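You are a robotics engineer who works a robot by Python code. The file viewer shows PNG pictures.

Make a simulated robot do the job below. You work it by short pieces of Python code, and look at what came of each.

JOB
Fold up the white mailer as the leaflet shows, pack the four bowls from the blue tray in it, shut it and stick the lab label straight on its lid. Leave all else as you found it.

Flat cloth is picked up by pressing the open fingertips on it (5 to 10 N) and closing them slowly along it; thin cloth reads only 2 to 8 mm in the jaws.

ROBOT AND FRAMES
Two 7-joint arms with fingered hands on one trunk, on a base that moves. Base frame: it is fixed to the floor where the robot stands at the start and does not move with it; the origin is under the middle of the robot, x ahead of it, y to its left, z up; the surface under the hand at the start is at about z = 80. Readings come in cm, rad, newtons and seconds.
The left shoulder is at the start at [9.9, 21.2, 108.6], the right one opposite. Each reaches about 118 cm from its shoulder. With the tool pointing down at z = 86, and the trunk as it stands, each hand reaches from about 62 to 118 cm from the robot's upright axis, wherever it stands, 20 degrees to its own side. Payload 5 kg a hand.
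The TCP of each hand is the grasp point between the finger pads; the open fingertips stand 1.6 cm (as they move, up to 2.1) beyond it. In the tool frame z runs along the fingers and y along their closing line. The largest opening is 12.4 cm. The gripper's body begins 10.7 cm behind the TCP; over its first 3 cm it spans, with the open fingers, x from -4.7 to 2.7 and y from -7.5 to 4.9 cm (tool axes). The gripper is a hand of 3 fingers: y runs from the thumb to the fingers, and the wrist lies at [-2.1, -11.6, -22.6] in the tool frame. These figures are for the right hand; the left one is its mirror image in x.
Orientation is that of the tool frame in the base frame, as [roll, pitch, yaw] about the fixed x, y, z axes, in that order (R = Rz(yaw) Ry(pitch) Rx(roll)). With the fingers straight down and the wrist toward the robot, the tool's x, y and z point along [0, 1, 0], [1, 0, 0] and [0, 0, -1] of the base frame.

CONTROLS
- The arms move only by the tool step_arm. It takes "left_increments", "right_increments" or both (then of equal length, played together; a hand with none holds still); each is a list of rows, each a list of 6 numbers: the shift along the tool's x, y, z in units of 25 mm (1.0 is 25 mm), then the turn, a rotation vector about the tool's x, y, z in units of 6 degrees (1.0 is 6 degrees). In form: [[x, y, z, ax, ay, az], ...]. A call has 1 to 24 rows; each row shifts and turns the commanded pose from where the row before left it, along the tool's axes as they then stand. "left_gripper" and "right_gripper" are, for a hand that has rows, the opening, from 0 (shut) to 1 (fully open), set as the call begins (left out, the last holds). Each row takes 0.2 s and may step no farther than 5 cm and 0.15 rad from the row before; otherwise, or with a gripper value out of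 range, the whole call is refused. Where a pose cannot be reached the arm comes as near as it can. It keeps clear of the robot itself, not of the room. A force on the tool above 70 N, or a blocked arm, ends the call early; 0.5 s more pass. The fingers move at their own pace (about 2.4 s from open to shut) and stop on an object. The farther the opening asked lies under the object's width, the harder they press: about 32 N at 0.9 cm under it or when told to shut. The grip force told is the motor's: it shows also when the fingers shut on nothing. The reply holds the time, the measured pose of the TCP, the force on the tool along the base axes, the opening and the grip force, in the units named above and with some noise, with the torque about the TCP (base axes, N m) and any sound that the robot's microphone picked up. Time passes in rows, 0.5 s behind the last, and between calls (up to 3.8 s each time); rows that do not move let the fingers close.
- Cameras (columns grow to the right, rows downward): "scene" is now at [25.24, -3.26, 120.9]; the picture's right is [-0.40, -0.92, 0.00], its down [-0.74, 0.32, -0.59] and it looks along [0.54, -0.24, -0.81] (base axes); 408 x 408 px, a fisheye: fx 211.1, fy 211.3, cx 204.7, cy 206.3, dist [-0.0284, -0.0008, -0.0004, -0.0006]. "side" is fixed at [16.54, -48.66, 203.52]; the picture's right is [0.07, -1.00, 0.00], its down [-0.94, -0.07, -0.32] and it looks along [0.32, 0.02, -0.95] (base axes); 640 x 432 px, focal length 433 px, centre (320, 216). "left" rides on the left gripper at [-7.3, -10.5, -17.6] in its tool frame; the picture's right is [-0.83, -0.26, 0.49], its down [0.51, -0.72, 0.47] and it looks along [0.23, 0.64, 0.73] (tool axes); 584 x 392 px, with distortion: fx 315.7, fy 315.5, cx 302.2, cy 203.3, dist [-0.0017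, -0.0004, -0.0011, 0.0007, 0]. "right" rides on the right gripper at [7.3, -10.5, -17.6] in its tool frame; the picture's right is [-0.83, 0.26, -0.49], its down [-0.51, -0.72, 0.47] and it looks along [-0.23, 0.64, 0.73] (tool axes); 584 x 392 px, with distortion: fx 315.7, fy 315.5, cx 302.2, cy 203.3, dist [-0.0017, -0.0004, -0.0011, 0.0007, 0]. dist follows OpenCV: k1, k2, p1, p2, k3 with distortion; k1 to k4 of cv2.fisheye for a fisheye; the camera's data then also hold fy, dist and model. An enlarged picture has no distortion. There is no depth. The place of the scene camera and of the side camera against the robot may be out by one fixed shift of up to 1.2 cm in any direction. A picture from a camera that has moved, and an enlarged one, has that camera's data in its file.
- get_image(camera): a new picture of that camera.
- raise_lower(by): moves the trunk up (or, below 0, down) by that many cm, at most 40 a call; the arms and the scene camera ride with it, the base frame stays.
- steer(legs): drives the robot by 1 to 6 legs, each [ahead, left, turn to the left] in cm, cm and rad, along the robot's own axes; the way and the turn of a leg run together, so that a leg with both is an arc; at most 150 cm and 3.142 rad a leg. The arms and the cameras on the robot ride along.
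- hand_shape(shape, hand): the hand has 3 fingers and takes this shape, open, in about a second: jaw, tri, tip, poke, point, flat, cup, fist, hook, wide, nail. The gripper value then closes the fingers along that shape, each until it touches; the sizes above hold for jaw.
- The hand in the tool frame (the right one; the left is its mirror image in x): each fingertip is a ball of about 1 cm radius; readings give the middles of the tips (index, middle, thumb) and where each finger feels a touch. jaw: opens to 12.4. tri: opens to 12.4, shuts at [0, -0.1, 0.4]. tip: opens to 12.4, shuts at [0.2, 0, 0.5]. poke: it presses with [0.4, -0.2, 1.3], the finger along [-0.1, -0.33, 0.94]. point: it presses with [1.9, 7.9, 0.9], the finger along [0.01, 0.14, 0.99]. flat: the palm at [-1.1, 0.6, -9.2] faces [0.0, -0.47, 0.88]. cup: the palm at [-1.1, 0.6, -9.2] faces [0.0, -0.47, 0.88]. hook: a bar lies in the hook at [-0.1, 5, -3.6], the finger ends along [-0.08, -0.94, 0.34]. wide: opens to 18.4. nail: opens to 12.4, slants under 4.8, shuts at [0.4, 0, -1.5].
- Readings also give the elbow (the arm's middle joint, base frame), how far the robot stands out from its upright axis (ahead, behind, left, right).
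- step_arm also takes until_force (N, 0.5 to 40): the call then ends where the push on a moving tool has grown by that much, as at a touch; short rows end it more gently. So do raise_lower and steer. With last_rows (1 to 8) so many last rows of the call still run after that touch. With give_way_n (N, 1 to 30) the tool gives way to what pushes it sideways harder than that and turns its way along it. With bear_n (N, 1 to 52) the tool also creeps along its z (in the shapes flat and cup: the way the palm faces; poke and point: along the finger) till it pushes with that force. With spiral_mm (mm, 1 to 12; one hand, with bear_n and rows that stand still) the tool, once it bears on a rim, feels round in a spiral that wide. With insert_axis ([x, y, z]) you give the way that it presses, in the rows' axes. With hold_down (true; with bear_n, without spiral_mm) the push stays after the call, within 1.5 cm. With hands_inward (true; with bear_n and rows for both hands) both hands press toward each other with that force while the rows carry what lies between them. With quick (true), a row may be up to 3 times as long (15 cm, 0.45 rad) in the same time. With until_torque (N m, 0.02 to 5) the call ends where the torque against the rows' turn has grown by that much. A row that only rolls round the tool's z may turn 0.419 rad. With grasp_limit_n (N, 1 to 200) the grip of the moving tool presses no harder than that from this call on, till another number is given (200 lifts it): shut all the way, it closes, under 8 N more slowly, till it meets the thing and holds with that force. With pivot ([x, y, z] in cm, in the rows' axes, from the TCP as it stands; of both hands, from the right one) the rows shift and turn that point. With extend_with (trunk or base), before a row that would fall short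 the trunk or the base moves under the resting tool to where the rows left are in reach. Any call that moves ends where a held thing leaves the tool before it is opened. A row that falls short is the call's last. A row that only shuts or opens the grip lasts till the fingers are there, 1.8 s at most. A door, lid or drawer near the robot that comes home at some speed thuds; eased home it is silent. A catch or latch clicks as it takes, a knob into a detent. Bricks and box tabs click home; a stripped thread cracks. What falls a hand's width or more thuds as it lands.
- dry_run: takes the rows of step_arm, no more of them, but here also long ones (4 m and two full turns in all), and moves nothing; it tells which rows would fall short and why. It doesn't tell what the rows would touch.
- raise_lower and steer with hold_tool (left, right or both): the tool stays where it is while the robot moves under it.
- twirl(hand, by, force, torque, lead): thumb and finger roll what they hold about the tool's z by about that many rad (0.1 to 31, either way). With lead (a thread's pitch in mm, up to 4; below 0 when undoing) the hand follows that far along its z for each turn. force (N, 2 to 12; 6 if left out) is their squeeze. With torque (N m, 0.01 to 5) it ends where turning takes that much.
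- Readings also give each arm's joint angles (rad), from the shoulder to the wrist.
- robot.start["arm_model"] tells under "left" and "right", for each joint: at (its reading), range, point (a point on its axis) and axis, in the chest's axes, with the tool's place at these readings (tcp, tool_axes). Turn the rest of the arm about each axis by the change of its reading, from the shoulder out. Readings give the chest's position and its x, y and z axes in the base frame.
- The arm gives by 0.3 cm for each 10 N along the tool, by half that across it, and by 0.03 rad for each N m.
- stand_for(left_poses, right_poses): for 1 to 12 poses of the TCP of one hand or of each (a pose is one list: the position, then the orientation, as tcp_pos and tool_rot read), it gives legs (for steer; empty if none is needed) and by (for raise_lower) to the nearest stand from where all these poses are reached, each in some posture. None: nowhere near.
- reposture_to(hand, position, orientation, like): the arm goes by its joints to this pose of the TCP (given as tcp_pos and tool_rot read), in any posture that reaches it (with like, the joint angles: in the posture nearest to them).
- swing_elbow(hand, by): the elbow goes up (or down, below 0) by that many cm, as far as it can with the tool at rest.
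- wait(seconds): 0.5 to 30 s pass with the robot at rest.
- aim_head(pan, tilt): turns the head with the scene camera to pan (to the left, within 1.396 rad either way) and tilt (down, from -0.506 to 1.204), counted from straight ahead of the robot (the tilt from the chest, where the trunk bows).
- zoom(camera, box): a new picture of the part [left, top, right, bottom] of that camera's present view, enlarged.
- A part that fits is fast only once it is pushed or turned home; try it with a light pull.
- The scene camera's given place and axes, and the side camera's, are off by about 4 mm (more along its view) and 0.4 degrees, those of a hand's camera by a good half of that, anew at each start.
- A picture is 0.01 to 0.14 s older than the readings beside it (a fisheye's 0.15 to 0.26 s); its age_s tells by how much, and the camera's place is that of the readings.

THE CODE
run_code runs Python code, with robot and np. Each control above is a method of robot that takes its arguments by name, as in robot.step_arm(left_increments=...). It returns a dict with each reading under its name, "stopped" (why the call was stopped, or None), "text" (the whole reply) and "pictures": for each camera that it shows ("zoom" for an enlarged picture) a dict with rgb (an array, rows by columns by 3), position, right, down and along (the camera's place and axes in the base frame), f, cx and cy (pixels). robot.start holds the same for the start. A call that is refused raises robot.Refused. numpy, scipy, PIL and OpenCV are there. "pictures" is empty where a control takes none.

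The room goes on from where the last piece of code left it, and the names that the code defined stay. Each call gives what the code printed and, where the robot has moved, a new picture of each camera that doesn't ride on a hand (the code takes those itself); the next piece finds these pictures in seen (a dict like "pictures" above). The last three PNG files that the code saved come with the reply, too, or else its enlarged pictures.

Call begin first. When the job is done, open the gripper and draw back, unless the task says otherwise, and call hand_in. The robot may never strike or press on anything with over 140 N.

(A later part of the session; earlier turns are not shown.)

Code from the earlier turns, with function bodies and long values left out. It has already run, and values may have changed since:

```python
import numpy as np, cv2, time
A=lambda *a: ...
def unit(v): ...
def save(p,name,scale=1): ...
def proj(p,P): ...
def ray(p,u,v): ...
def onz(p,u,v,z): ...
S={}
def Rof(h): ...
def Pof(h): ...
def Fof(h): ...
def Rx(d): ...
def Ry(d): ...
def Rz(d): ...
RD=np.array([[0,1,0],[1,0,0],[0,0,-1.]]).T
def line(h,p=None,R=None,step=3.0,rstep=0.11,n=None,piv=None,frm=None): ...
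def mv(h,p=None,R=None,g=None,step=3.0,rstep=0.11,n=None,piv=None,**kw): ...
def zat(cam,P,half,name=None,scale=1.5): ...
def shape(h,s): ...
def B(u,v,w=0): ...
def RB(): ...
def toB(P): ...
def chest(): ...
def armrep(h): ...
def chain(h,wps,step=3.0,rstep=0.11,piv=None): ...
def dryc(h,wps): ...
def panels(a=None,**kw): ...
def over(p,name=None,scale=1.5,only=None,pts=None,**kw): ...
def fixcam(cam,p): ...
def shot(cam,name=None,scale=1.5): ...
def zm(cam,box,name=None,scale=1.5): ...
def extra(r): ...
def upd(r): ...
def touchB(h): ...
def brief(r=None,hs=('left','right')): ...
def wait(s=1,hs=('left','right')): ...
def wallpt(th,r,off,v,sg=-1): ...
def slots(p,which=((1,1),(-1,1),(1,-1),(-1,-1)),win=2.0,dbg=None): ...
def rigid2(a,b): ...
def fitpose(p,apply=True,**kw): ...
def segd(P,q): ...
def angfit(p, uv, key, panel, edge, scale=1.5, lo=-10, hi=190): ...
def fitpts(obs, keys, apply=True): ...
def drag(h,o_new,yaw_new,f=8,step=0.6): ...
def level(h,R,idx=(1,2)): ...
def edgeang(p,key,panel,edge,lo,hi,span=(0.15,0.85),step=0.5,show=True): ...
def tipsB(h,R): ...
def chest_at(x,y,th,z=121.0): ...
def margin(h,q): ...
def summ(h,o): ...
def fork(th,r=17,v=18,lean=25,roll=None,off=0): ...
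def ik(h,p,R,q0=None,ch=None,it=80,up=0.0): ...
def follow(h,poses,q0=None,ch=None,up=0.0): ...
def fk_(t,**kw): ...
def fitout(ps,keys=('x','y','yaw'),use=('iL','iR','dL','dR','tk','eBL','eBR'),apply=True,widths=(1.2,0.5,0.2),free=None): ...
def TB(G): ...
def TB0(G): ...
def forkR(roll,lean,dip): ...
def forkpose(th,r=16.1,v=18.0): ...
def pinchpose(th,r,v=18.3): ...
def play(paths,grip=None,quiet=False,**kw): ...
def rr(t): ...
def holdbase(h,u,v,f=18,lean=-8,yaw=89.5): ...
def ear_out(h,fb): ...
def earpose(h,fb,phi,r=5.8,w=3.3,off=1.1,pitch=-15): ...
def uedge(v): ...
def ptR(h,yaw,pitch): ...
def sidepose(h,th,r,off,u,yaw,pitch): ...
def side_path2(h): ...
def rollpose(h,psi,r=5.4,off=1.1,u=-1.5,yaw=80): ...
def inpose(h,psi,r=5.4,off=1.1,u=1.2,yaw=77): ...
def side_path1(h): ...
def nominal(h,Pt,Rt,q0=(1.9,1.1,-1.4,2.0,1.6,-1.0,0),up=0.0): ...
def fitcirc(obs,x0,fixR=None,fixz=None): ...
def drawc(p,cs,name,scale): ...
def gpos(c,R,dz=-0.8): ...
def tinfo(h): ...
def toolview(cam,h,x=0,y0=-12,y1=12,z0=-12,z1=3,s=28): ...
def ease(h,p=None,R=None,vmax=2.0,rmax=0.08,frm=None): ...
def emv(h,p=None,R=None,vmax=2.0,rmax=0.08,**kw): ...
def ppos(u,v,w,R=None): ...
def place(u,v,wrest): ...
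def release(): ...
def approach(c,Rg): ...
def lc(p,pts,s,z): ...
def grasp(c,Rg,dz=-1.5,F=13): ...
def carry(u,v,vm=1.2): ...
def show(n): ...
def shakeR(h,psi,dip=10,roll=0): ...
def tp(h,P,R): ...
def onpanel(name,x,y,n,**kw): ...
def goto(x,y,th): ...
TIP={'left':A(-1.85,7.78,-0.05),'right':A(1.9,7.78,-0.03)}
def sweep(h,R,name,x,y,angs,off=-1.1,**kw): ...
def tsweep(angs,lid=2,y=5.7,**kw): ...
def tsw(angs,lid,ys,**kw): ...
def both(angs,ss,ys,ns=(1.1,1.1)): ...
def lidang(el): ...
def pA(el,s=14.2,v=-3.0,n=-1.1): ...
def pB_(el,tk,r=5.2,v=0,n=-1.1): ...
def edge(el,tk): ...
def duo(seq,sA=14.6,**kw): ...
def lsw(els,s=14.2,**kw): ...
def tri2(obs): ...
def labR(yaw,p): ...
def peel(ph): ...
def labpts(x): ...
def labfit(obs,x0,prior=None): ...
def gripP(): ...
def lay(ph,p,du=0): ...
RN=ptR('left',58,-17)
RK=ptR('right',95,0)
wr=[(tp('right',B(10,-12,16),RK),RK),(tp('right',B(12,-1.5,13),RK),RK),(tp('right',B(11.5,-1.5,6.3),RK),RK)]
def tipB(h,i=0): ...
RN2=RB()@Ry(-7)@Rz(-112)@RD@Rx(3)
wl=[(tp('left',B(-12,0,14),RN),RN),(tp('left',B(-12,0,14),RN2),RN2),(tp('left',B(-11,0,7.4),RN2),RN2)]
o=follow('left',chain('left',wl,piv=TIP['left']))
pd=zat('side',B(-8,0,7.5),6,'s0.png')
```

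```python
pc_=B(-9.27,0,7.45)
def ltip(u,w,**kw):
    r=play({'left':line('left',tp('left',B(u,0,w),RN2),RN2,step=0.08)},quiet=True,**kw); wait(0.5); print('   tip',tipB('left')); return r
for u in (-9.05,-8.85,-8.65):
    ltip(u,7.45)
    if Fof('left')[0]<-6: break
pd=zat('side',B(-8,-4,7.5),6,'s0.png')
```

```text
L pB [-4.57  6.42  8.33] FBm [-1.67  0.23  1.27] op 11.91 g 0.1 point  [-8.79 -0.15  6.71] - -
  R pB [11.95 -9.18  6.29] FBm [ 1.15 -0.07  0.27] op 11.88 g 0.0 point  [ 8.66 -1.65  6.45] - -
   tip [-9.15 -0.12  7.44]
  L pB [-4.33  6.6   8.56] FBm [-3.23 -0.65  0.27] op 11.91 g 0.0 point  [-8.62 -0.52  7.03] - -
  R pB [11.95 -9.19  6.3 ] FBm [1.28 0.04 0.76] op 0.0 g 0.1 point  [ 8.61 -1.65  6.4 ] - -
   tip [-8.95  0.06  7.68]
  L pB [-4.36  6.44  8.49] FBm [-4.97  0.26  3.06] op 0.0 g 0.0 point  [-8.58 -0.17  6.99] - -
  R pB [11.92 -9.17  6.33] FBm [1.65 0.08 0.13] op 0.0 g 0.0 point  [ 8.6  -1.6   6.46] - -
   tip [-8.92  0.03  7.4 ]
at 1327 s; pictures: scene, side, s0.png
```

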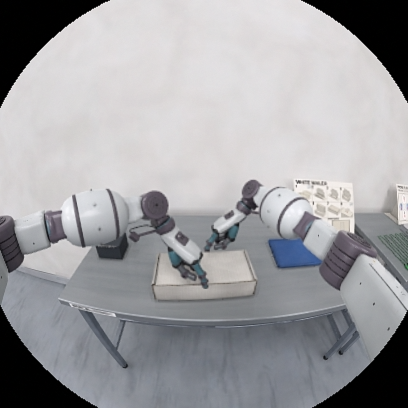

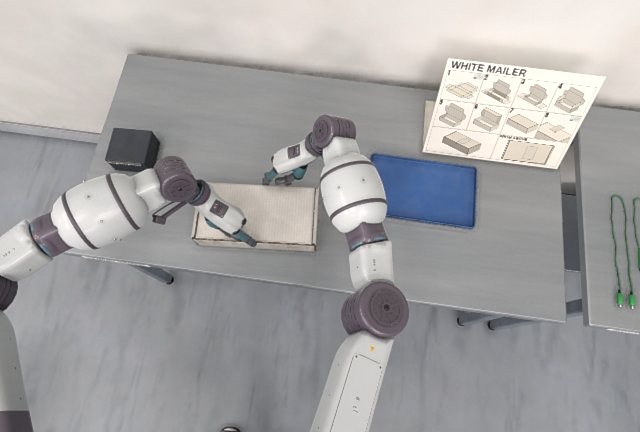

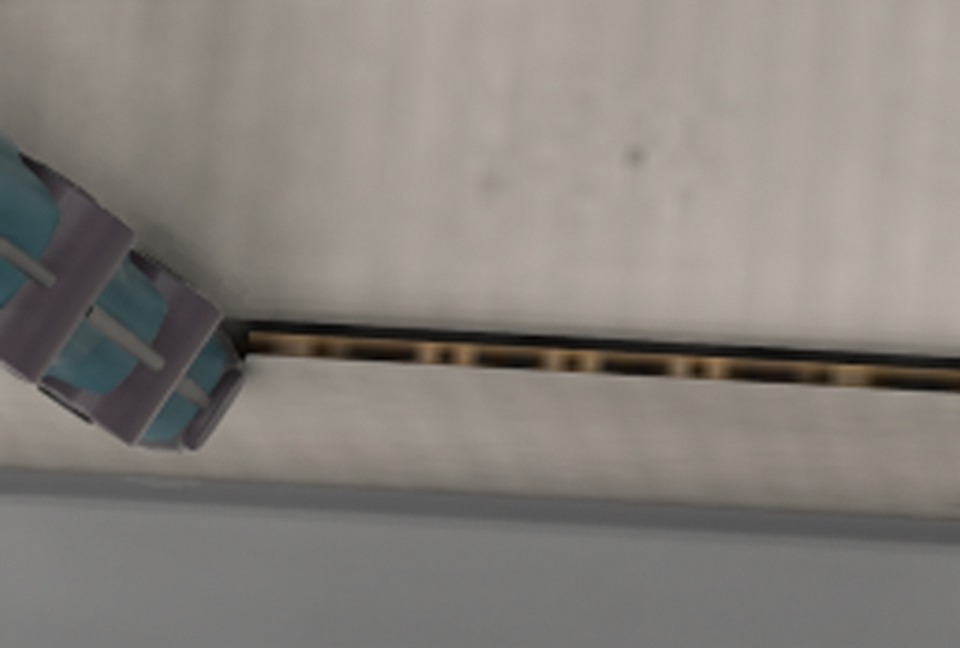

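```python
for u,w in ((-8.45,7.6),(-8.4,7.85),(-8.4,8.15)):
    ltip(u,w)
    if Fof('left')[0]>-1 or Fof('left')[0]<-12: break
pc=zat('scene',B(-8,-4,7.5),8,'c0.png')
```

```text
L pB [-3.99  6.51  8.43] FBm [-9.04  0.24  3.87] op 0.0 g 0.0 point  [-8.26 -0.16  7.1 ] - -
  R pB [11.88 -9.02  6.24] FBm [ 3.48 -0.19  0.08] op 11.9 g 0.1 point  [ 8.73 -1.45  6.52] - -
   tip [-8.63  0.07  7.54]
  L pB [-3.83  6.6   8.49] FBm [-10.72   0.21   0.92] op 11.88 g 0.1 point  [-7.74  0.07  7.17] - -
  R pB [11.92 -9.14  6.17] FBm [ 7.33 -1.06 -0.06] op 11.9 g 0.1 point  [ 8.8  -1.71  6.62] - -
   tip [-8.31  0.15  7.47]
  L pB [-3.71  6.66  8.72] FBm [-9.95  0.38 -2.75] op 11.88 g 0.0 point  [-7.99 -0.65  6.9 ] - -
  R pB [12.08 -9.1   6.22] FBm [ 8.39 -0.22  0.47] op 11.9 g 0.1 point  [ 8.98 -1.55  6.5 ] - -
   tip [-8.34  0.17  7.73]
at 1333 s; pictures: scene, side, c0.png
```

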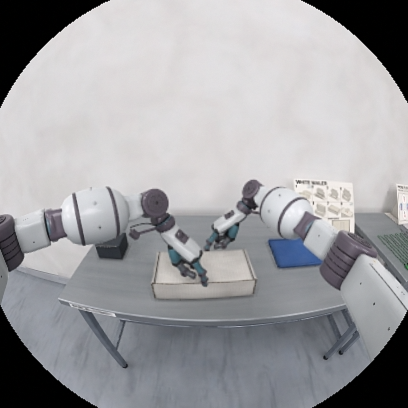

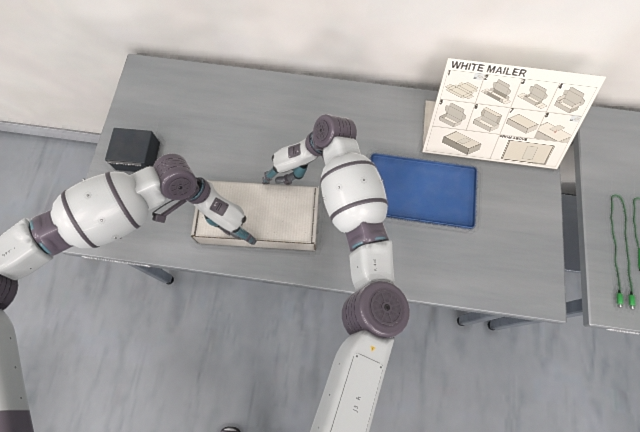

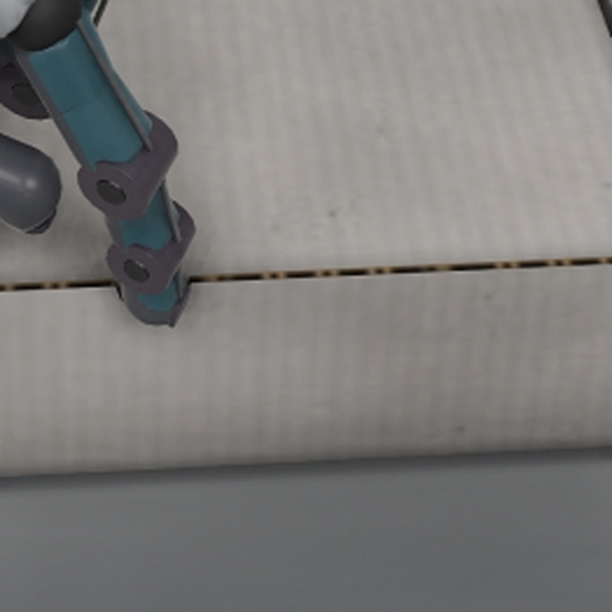

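```python
def ltip(u,w,v=0.3,**kw):
    r=play({'left':line('left',tp('left',B(u,v,w),RN2),RN2,step=0.08)},quiet=True,**kw); wait(0.5); print('   tip',tipB('left')); return r
for u,w in ((-8.4,8.3),(-8.4,8.6)):
    ltip(u,w)
    if Fof('left')[0]>-1 or Fof('left')[0]<-13 or Fof('left')[2]<-5: break
pc=zat('scene',B(-8,-4,6),10,'c0.png'); pd=zat('side',B(0,0,7.5),21,'s0.png')
```

```text
L pB [-3.7   6.61  9.58] FBm [-0.05 -0.3  -0.07] op 0.0 g 0.1 point  
  R pB [11.9  -9.21  6.15] FBm [ 2.06 -1.13  0.48] op 0.0 g 0.1 point  [ 8.51 -1.55  6.28] - -
   tip [-8.06  0.06  8.58]
at 1335 s; pictures: scene, side, c0.png, s0.png
```

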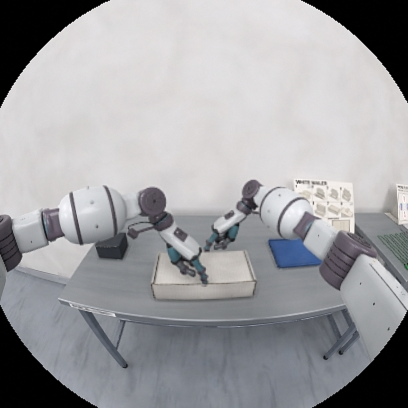

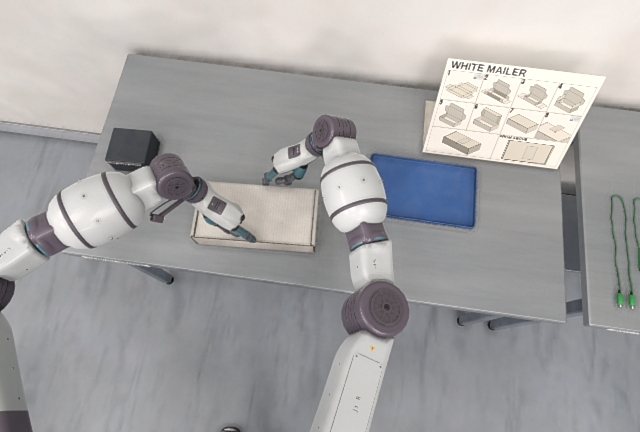

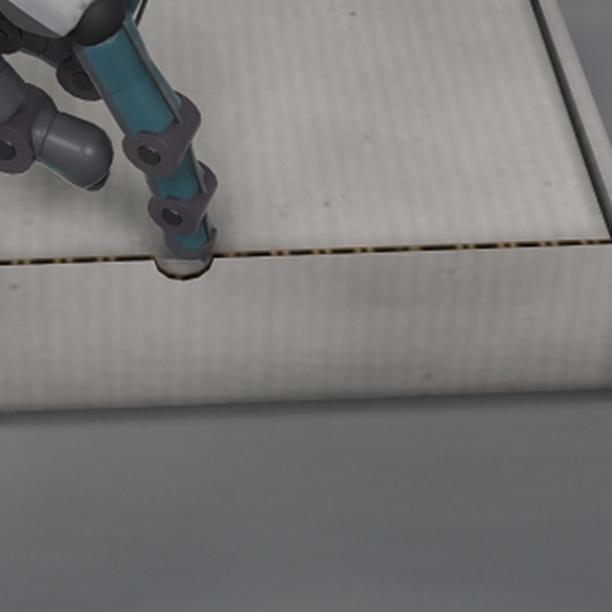

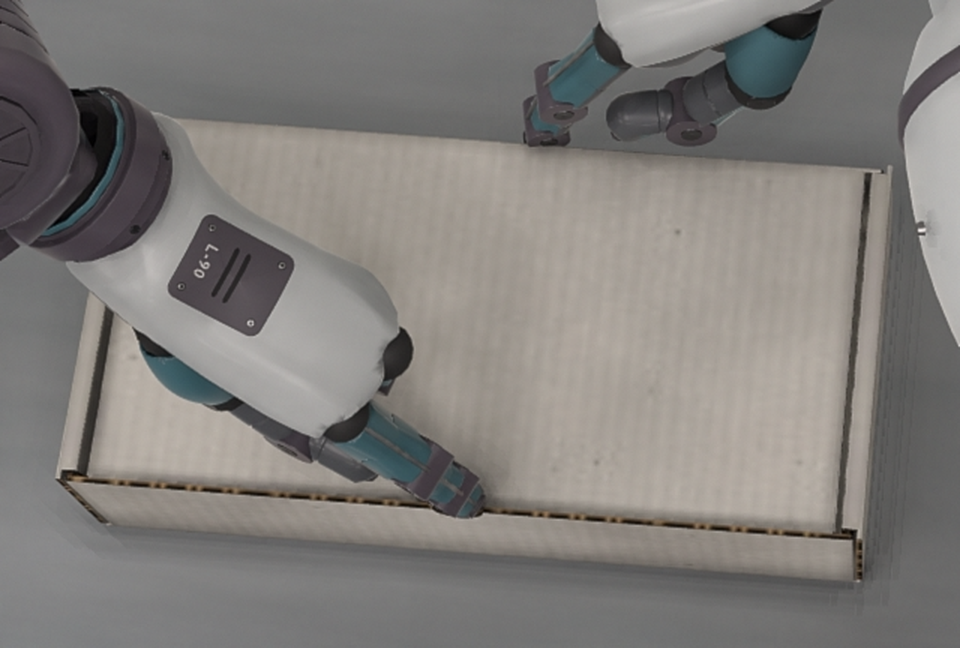

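```python
NAIL={'left':A(0,0.87,0.83),'right':A(0,0.87,0.83)}
RN3=ptR('left',12,-45)
def npose(u,v,w,R): return B(u,v,w)-R@(TIP['left']+NAIL['left'])
wl=[(tp('left',B(-10,0,15),RN2),RN2),(tp('left',B(-10,2,16),RN),RN),(npose(-11,0,12,RN3),RN3),(npose(-11,0.3,7.5,RN3),RN3)]
o=follow('left',chain('left',wl,piv=TIP['left'])); print(summ('left',o),o[-1][0],o[-1][3][3],o[-1][3][5]); print(dryc('left',wl))
r=play({'left':chain('left',wl,piv=TIP['left'])},quiet=True); armrep('left'); print(tipB('left')); wait(0.5)
pd=zat('side',B(-8,0,7.5),6,'s0.png'); pr=zat('right',B(-8,0,7.5),6); pz=zat('left',B(-8.5,0,7.5),4,'l1.png')
```

```text
err 0.0/0.00 marg 0.12 j4 elbz 84 wrz 90 [ 0.9   0.69 -1.12  2.29 -0.69 -1.18  1.3 ] [ 1.16 23.59 84.32] [ 13.67 -18.55  89.89]
every row is in reach
left fingertips at the last pose, as now bent (base frame): [[41.9, -28.0, 87.6], [31.8, -22.7, 86.4], [36.8, -27.4, 87.1]]
left q [ 1.16  0.76 -1.4   2.28 -0.67 -1.31  1.49] elbow [ 7.93 25.63 90.43] wrist [ 13.77 -18.29  89.94] fk err [-0.06  0.05  0.1 ]
[-12.01   0.72   7.35]
  L pB [-16.96   3.69   1.92] FBm [0.01 0.2  0.35] op 0.0 g 0.0 point  
  R pB [11.91 -9.19  6.16] FBm [ 1.43 -0.4   0.52] op 0.0 g 0.0 point  [ 8.52 -1.64  6.15] - -
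at 1341 s; pictures: scene, side, s0.png, l1.png
```

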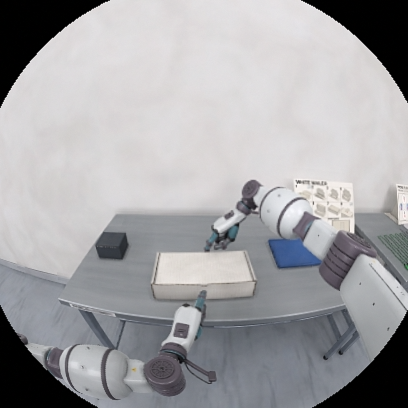

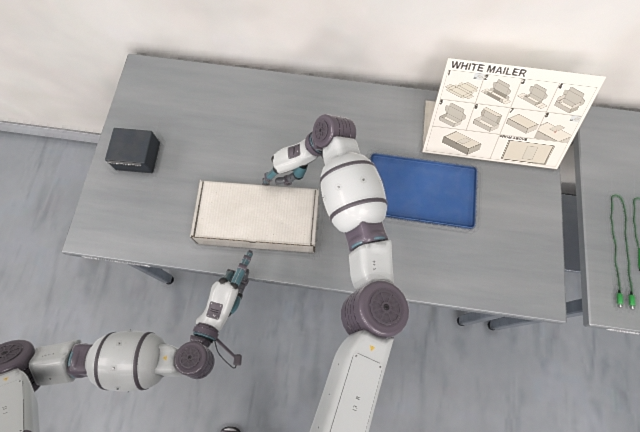

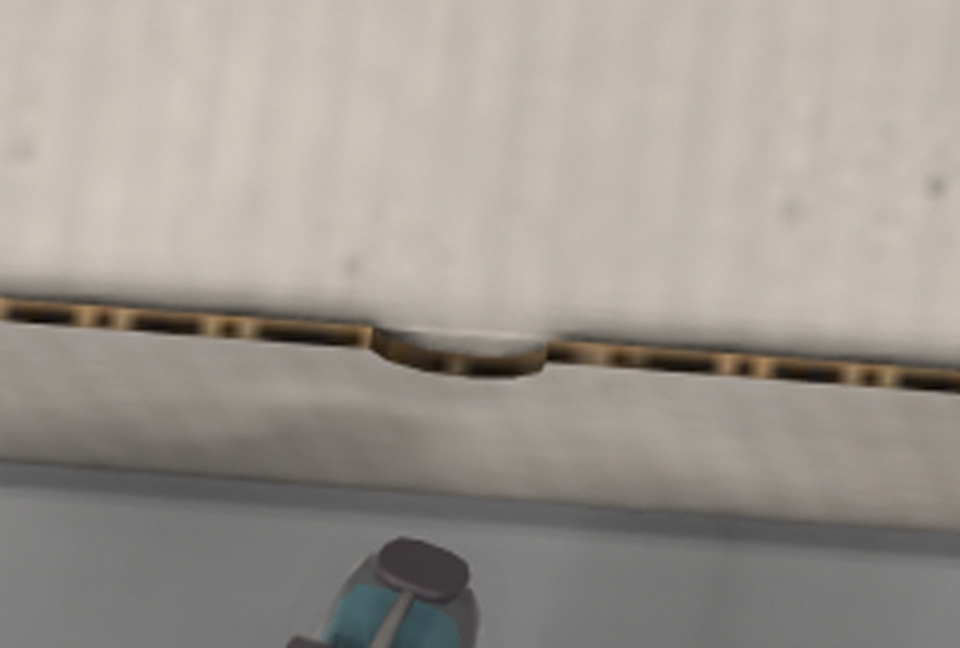

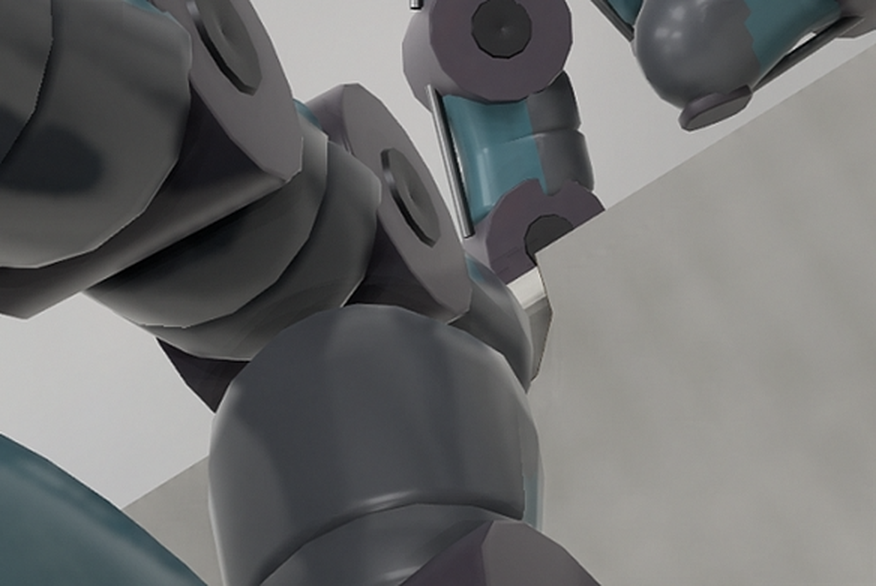

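```python
def nmove(u,v,w,R=None,step=0.08,**kw):
    R=RN3 if R is None else R
    r=play({'left':line('left',npose(u,v,w,R),R,step=step)},quiet=True,**kw); wait(0.5); print('   nail',toB(Pof('left')+Rof('left')@(A(S['left_fingertips'][0])+NAIL['left']))); return r
nmove(-9.2,0.2,7.05,step=0.3)
nmove(-7.6,0.2,7.05,until_force=2)
pd=zat('side',B(-8,0,7.5),6,'s0.png'); pc=zat('scene',B(-8,0,7.5),6,'c0.png')
```

```text
L pB [-15.58   3.33   1.59] FBm [-0.05  0.34 -0.36] op 0.0 g 0.0 point  
  R pB [11.91 -9.18  6.15] FBm [ 1.13 -0.17  0.2 ] op 11.89 g 0.1 point  [ 8.53 -1.79  7.71] - -
   nail [-9.44  0.14  7.06]
  > stopped in row 16 (left hand): the force on the tool changed by as much as was asked; the commanded pose now lies on the row's line, as far along as the tool got
  L pB [-14.34   3.33   1.49] FBm [-0.35  0.47 -0.26] op 11.89 g 0.2 point  
  R pB [11.9  -9.18  6.13] FBm [ 0.79 -0.5  -0.32] op 11.9 g 0.1 point  [ 8.44 -1.84  7.72] - -
   nail [-8.2   0.14  6.96]
at 1347 s; pictures: scene, side, s0.png, c0.png
```

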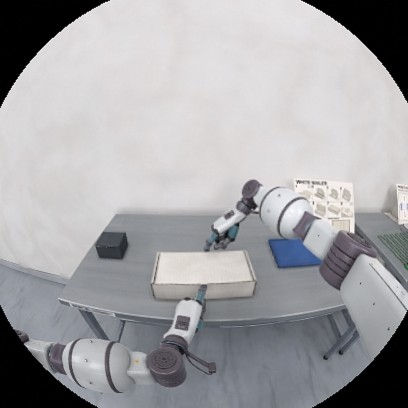

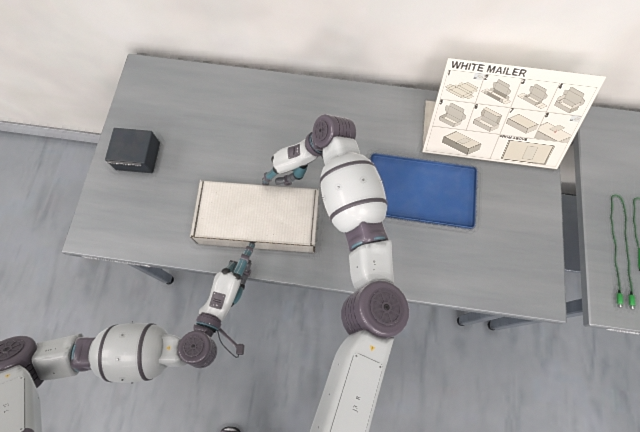

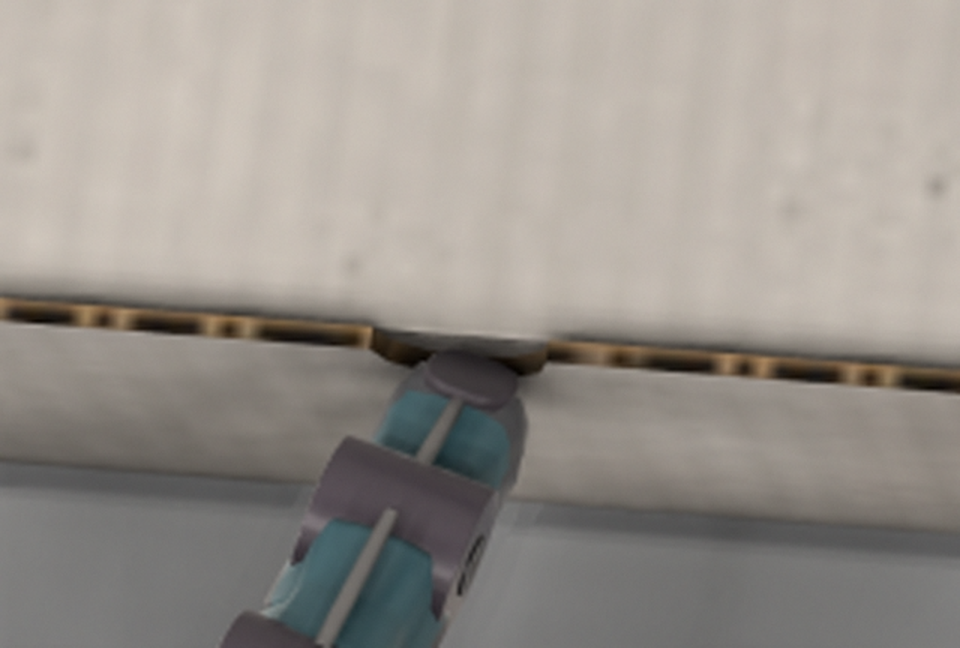

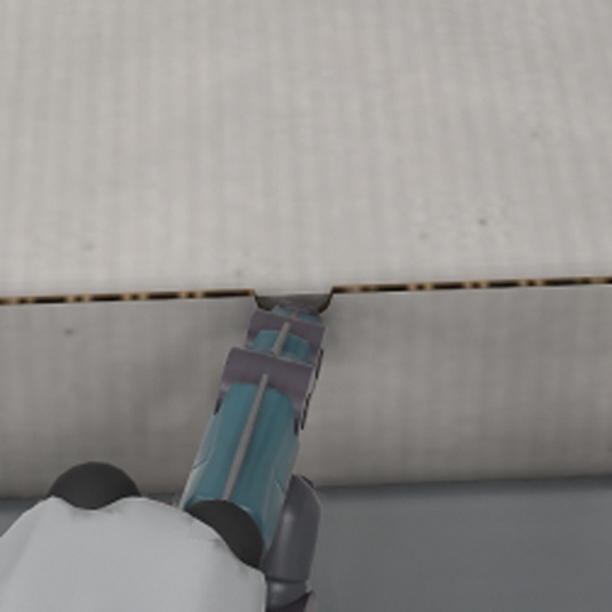

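```python
for u in (-7.95,-7.75,-7.55,-7.4):
    nmove(u,0.25,7.1)
    if Fof('left')[0]<-6: break
U=u
for w in (7.3,7.55,7.8):
    nmove(U,0.25,w)
    if Fof('left')[0]>-1 or Fof('left')[2]<-5: break
pc=zat('scene',B(-8,-3,7),8,'c0.png')
```

```text
L pB [-14.23   3.46   1.4 ] FBm [-4.31  1.06 -0.13] op 0.0 g 0.0 point  [-8.24  0.25  6.87] - -
  R pB [11.95 -9.13  6.21] FBm [ 1.13 -0.48 -0.71] op 11.91 g 0.0 point  [ 8.5  -1.56  6.36] - -
   nail [-8.09  0.18  6.83]
  L pB [-14.1    3.55   1.64] FBm [-7.54  1.35 -0.21] op 11.89 g 0.1 point  [-8.03  0.78  7.34] - -
  R pB [11.95 -9.07  6.21] FBm [ 4.14 -0.52  0.11] op 11.91 g 0.0 point  [ 8.77 -1.57  6.7 ] - -
   nail [-8.01  0.43  7.15]
  L pB [-13.78   3.31   1.85] FBm [-10.92   2.41   0.81] op 11.89 g 0.0 point  [-7.63  0.56  7.49] - -
  R pB [12.04 -9.15  6.26] FBm [ 7.1  -0.55  0.06] op 11.89 g 0.1 point  [ 9.02 -1.65  6.85] - -
   nail [-7.77  0.03  7.41]
  L pB [-14.01   3.45   1.98] FBm [-9.41  0.87 -0.18] op 0.0 g 0.1 point  [-7.87  0.59  7.49] - -
  R pB [12.07 -9.18  6.24] FBm [ 8.14 -0.84 -0.33] op 11.89 g 0.0 point  [ 8.94 -1.73  6.81] - -
   nail [-7.77  0.18  7.41]
  L pB [-13.99   3.48   2.26] FBm [-11.29   0.36  -0.12] op 0.0 g 0.2 point  [-7.8   0.7   7.99] - -
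  R pB [12.25 -9.11  6.23] FBm [ 9.1  -0.84  0.07] op 0.0 g 0.1 point  [ 9.14 -1.54  6.72] - -
   nail [-7.82  0.19  7.76]
at 1356 s; pictures: scene, side, c0.png
```

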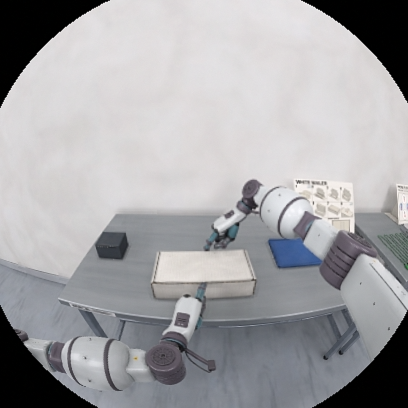

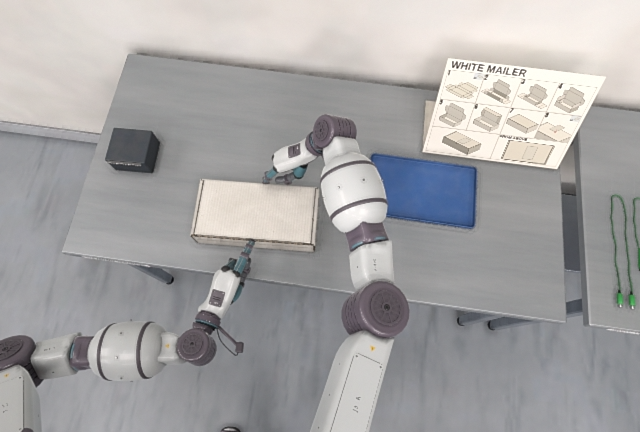

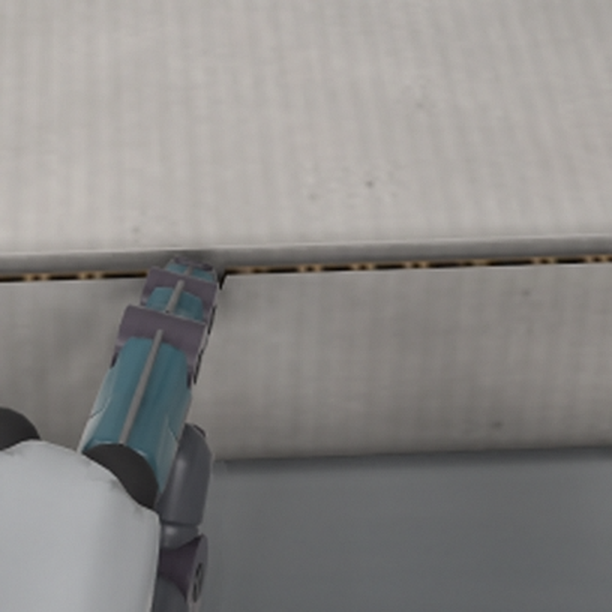

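```python
def arcu(w,Rr=16.72): return 8.85-np.sqrt(Rr**2-(w-7.75)**2)
for w in (8.4,9.2,10.0,10.8):
    nmove(arcu(w),0.25,w,step=0.15)
    if Fof('left')[0]>-1.5 or Fof('left')[2]<-5 or Fof('left')[0]<-14: break
pc=zat('scene',B(-4,0,8),20,'c0.png'); pd=zat('side',B(0,0,7.5),21,'s0.png')
```

```text
L pB [-13.89   3.44   2.85] FBm [-9.32 -0.35 -0.25] op 11.89 g 0.0 point  [-7.71  0.62  8.33] - -
  R pB [12.27 -9.12  6.22] FBm [ 8.89 -0.98  0.02] op 0.0 g 0.0 point  [ 9.17 -1.59  6.82] - -
   nail [-7.69  0.1   8.3 ]
  L pB [-13.85   3.48   3.78] FBm [-10.39   0.21   1.03] op 0.02 g 0.1 point  [-7.49  0.77  9.96] - -
  R pB [12.28 -9.12  6.23] FBm [ 9.93 -1.15  0.08] op 0.0 g 0.1 point  [ 9.19 -1.63  6.84] - -
   nail [-7.63  0.24  9.8 ]
  L pB [-13.7    3.46   4.14] FBm [-7.41 -0.33 -0.22] op 0.0 g 0.1 point  [-7.41  0.76  9.63] - -
  R pB [12.13 -8.99  6.29] FBm [ 8.36 -0.27  0.35] op 0.02 g 0.0 point  [ 8.88 -1.5   6.9 ] - -
   nail [-7.47  0.32  9.55]
  L pB [-13.84   3.52   5.16] FBm [-3.78  0.13 -0.83] op 11.91 g 0.1 point  [-7.64  0.76 10.68] - -
  R pB [12.11 -9.01  6.24] FBm [ 6.59 -1.1   0.07] op 11.89 g 0.0 point  [ 8.89 -1.57  6.82] - -
   nail [-7.79  0.36 10.56]
at 1364 s; pictures: scene, side, c0.png, s0.png
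```

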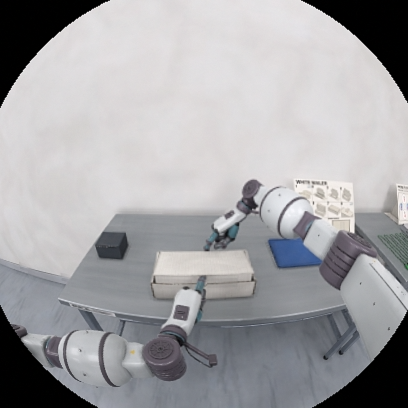

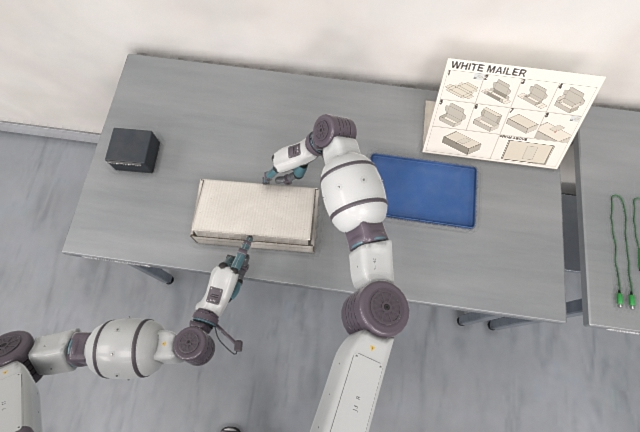

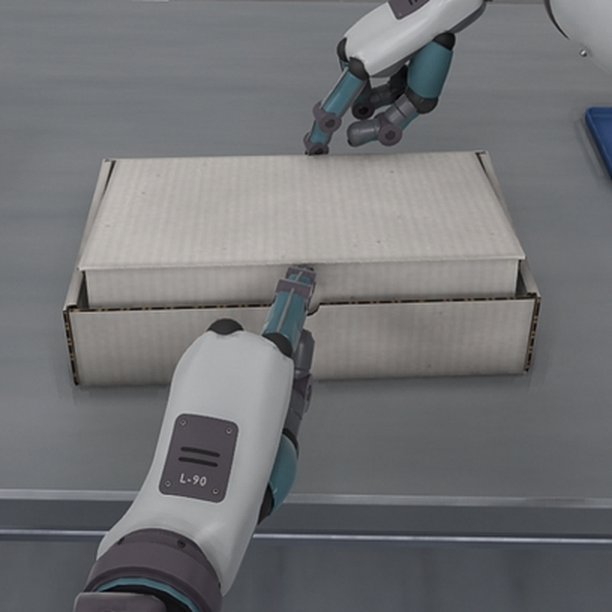

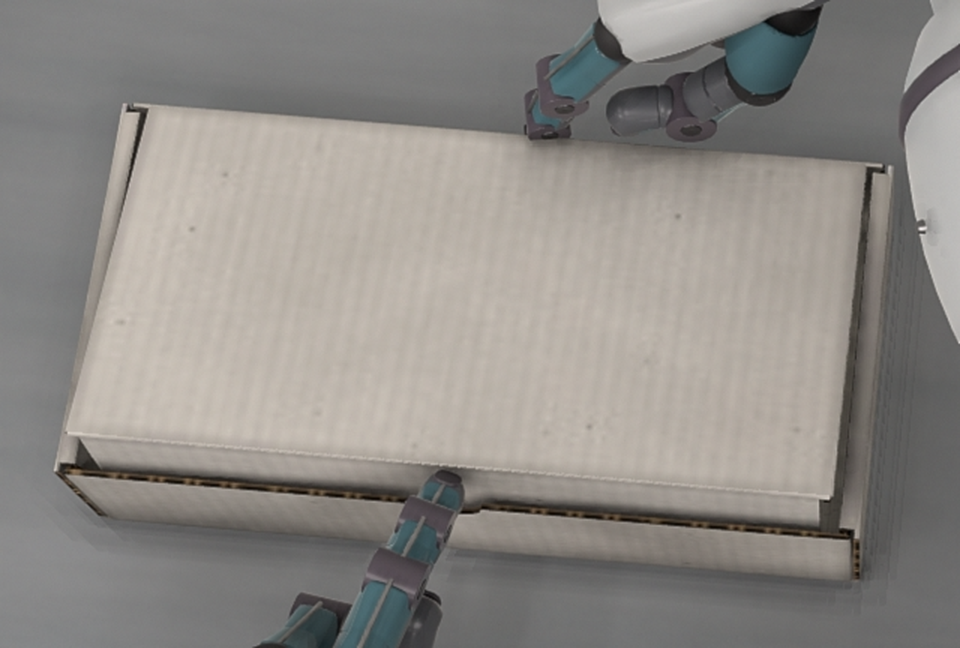

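```python
nmove(-8.6,0.25,10.8,step=0.3); nmove(-8.6,0.25,8.9,step=0.4)
nmove(-7.0,0.25,8.9,step=0.1,until_force=5)
n0=toB(Pof('left')+Rof('left')@(A(S['left_fingertips'][0])+NAIL['left'])); Rr=np.hypot(8.85-n0[0],n0[2]-7.75)-0.15; print(n0,Rr)
for w in (9.8,10.7,11.6,12.5):
    nmove(arcu(w,Rr),0.25,w,step=0.15)
    f=Fof('left')[0]
    if f>-1.5 or Fof('left')[2]<-5 or f<-14: break
    if f>-5: Rr-=0.15
pc=zat('scene',B(-4,0,8),20,'c0.png'); pd=zat('side',B(0,0,7.5),21,'s0.png')
```

```text
L pB [-14.43   3.55   5.25] FBm [0.31 0.12 0.01] op 11.91 g 0.0 point  
  R pB [12.07 -9.08  6.06] FBm [ 1.78 -0.43  0.76] op 0.0 g 0.1 point  [ 8.7  -1.82  7.53] - -
   nail [-8.41  0.38 10.68]
  L pB [-14.8    3.36   3.36] FBm [ 0.3  -0.32  0.21] op 11.91 g 0.1 point  
  R pB [12.08 -9.08  6.05] FBm [0.66 0.14 0.17] op 0.02 g 0.1 point  [ 8.65 -1.84  7.58] - -
   nail [-8.84  0.13  8.82]
  > stopped in row 11 (left hand): the force on the tool changed by as much as was asked; the commanded pose now lies on the row's line, as far along as the tool got
  L pB [-14.1    3.29   3.43] FBm [-2.29  0.78  0.3 ] op 11.89 g 0.0 point  [-8.02  0.56  9.05] - -
  R pB [12.08 -9.09  6.06] FBm [ 1.7  -0.25 -0.12] op 11.9 g 0.0 point  [ 8.65 -1.79  7.63] - -
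   nail [-7.98  0.02  8.99]
[-7.98  0.02  8.99] 16.72256079143618
  L pB [-13.83   3.46   4.31] FBm [-5.15 -1.58  0.5 ] op 0.0 g 0.0 point  [-7.63  0.58  9.99] - -
  R pB [12.1  -9.11  6.08] FBm [ 2.71  0.12 -0.11] op 11.9 g 0.0 point  [ 8.8  -1.62  6.87] - -
   nail [-7.68  0.15  9.93]
  L pB [-13.67   3.5    5.02] FBm [-5.34 -1.91  0.63] op 11.89 g 0.1 point  [-7.48  0.68 10.51] - -
  R pB [12.13 -9.12  6.07] FBm [ 3.66  0.01 -0.16] op 11.9 g 0.1 point  [ 8.91 -1.56  6.88] - -
   nail [-7.54  0.36 10.4 ]
  L pB [-13.28   3.37   6.18] FBm [-7.35  0.42  1.88] op 11.89 g 0.1 point  [-7.11  0.65 11.79] - -
  R pB [12.06 -9.14  6.32] FBm [ 5.72 -0.34 -0.61] op 11.9 g 0.0 point  [ 8.97 -1.71  7.31] - -
   nail [-7.14  0.18 11.75]
  L pB [-13.     3.57   6.94] FBm [-6.94 -0.27  1.91] op 0.01 g 0.1 point  [-6.9   0.84 12.52] - -
  R pB [12.08 -9.17  6.3 ] FBm [ 6.25 -0.67 -0.62] op 0.0 g 0.1 point  [ 8.8  -1.69  7.3 ] - -
   nail [-6.9   0.32 12.52]
at 1380 s; pictures: scene, side, c0.png, s0.png
```

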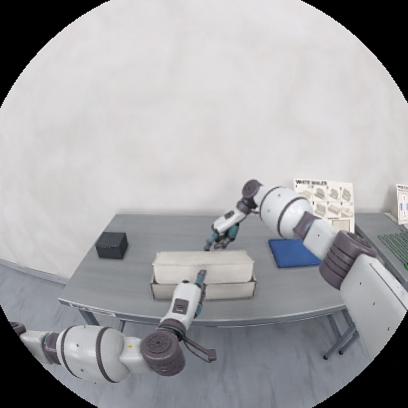

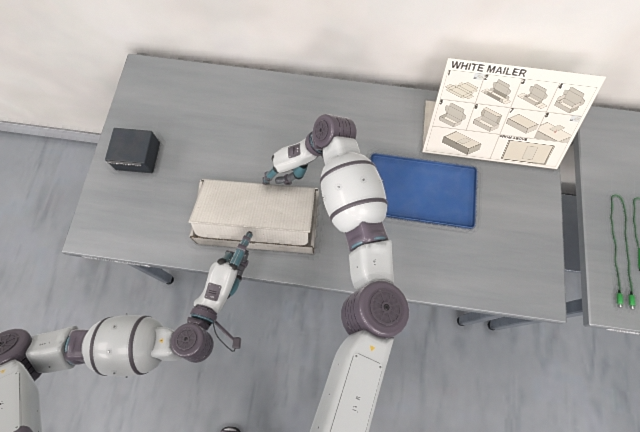

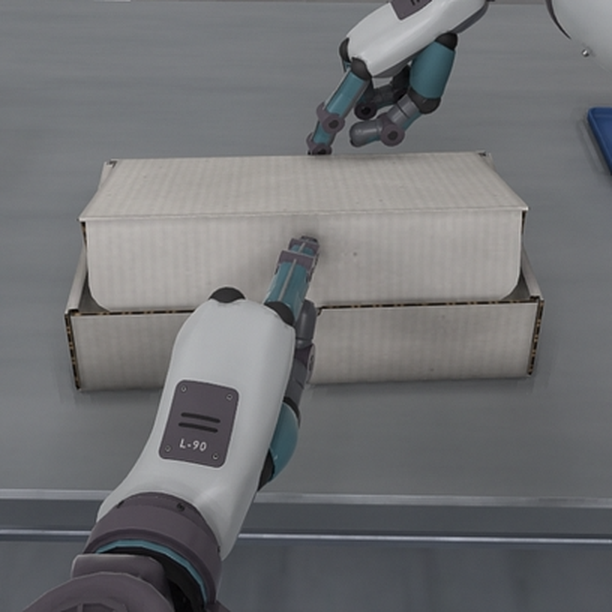

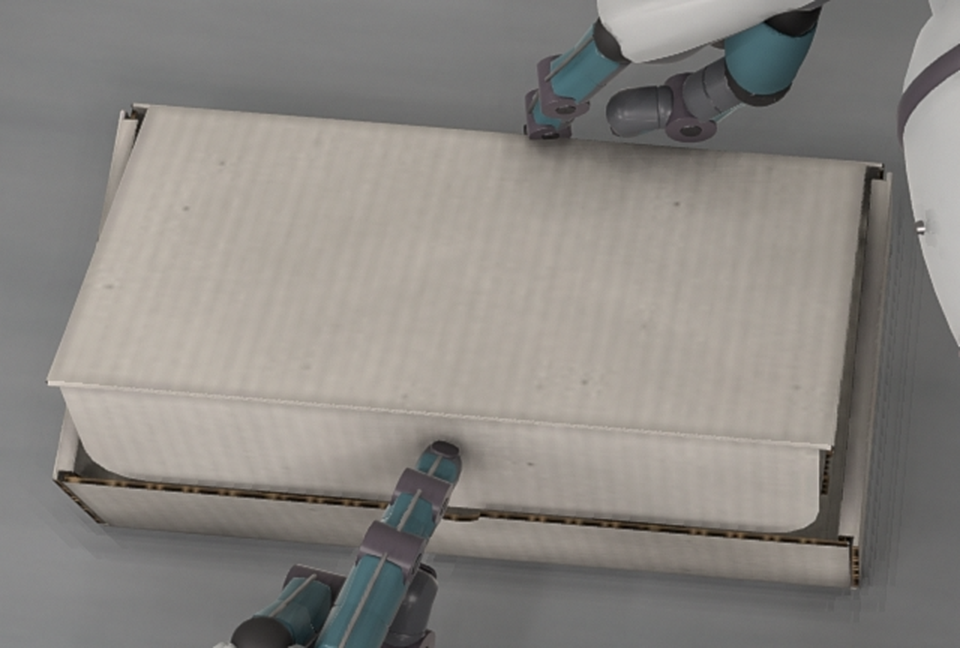

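```python
nmove(arcu(13.4,Rr),0.25,13.4,step=0.15)
nmove(arcu(14.3,Rr),0.25,14.3,step=0.15)
nmove(-8.0,0.25,15.0,step=0.15)
nmove(-12.5,0.25,14.0,step=0.4)
r=play({'right':chain('right',[(tp('right',B(12,-1.5,7),RK),RK),(tp('right',B(12,-4,18),RK),RK)],step=1.5)},quiet=True)
pc=zat('scene',B(-4,0,8),20,'c0.png'); pd=zat('side',B(0,0,7.5),21,'s0.png'); pl=shot('left','l0.png')
```

```text
L pB [-12.74   3.32   7.78] FBm [-7.74  1.3   2.72] op 11.89 g 0.1 point  [-6.54  0.75 13.43] - -
  R pB [12.09 -9.15  6.31] FBm [ 6.96 -0.68 -0.66] op 11.91 g 0.2 point  [ 8.94 -1.65  7.47] - -
   nail [-6.54  0.28 13.31]
  L pB [-12.21   3.42   8.84] FBm [-7.3   0.61  2.77] op 0.01 g 0.0 point  [-5.98  0.62 14.53] - -
  R pB [12.1  -9.15  6.32] FBm [ 7.56  0.21 -0.51] op 0.02 g 0.0 point  [ 8.87 -1.62  7.35] - -
   nail [-6.15  0.03 14.39]
  L pB [-14.     3.42   9.25] FBm [-0.37 -0.11 -0.12] op 11.93 g 0.1 point  
  R pB [11.83 -9.1   6.17] FBm [ 1.07 -0.07  0.55] op 11.89 g 0.2 point  [ 8.39 -1.77  7.59] - -
   nail [-7.82  0.19 14.53]
  L pB [-18.76   3.69   8.47] FBm [0.33 0.02 0.1 ] op 11.93 g 0.0 point  
  R pB [11.84 -9.11  6.16] FBm [ 1.13 -0.04  0.42] op 11.89 g 0.1 point  [ 8.45 -1.78  7.57] - -
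   nail [-12.71   0.43  13.88]
at 1394 s; pictures: scene, side, c0.png, s0.png, l0.png
```

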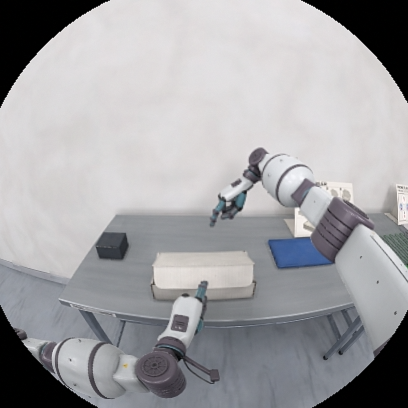

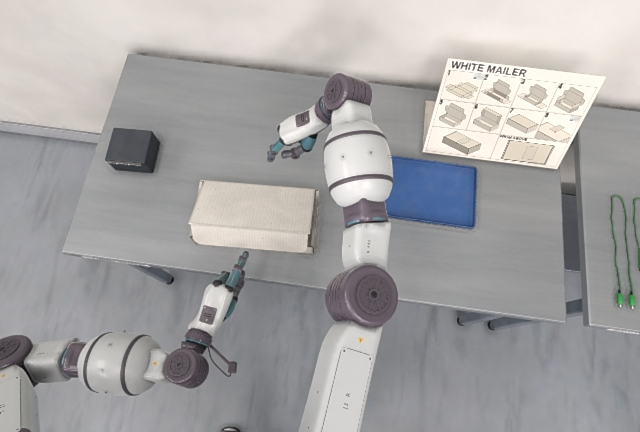

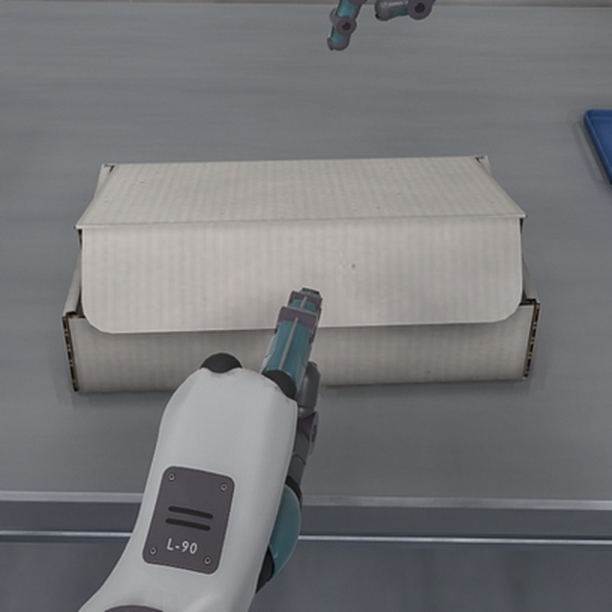

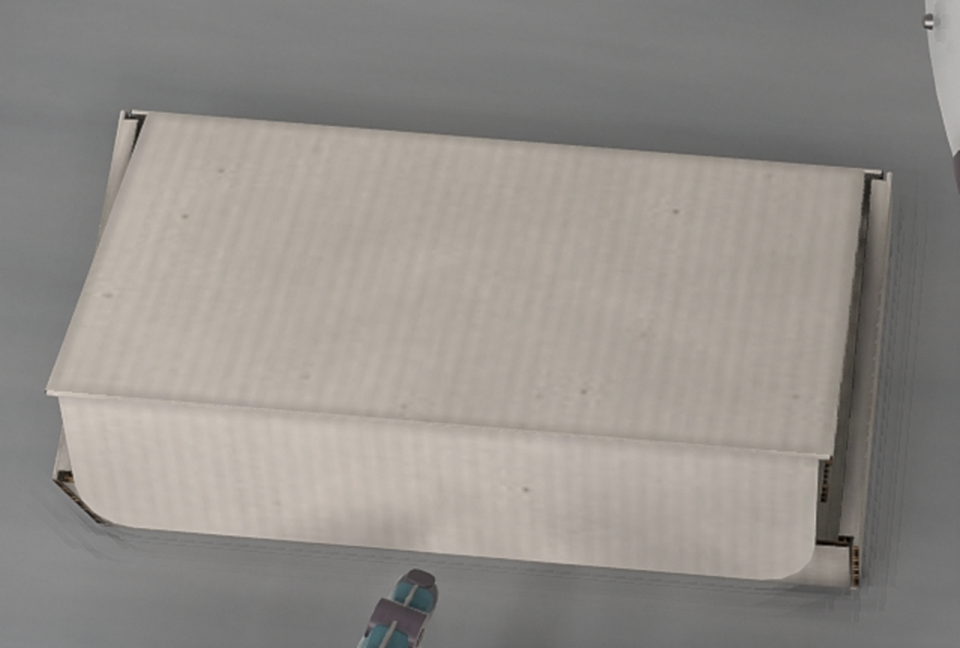

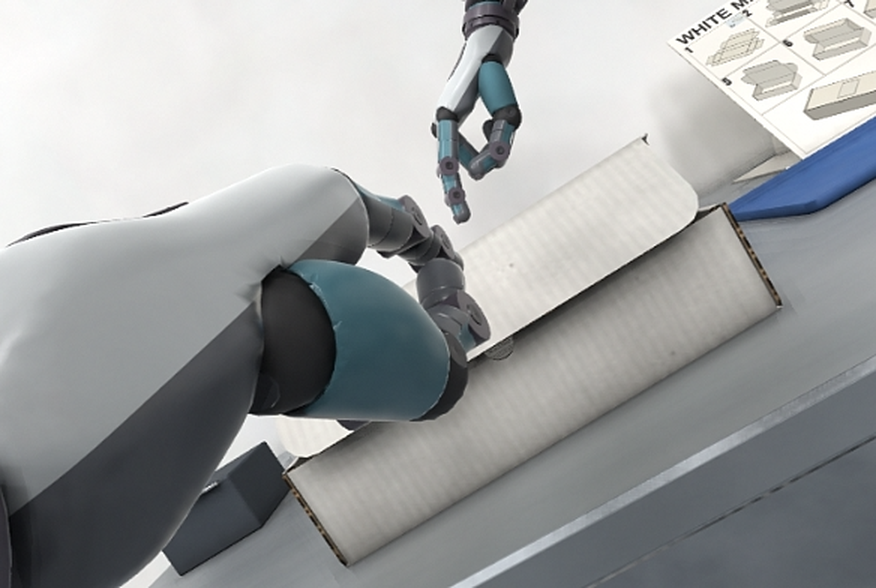

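```python
pz=zm('left',[305,214,359,250]); save(np.clip(np.asarray(pz['rgb']).astype(float)*1.6,0,255).astype(np.uint8),'l1.png')
d=unit(ray(pl,499/1.5,349/1.5)); print(toB(pl['position']),RB().T@d, toB(onz(pl,499/1.5,349/1.5,85.45)))
```

```text
[-39.41   0.6   13.3 ] [ 0.98 -0.01 -0.19] [1.15 0.29 5.25]
at 1394 s; pictures: l1.png
```

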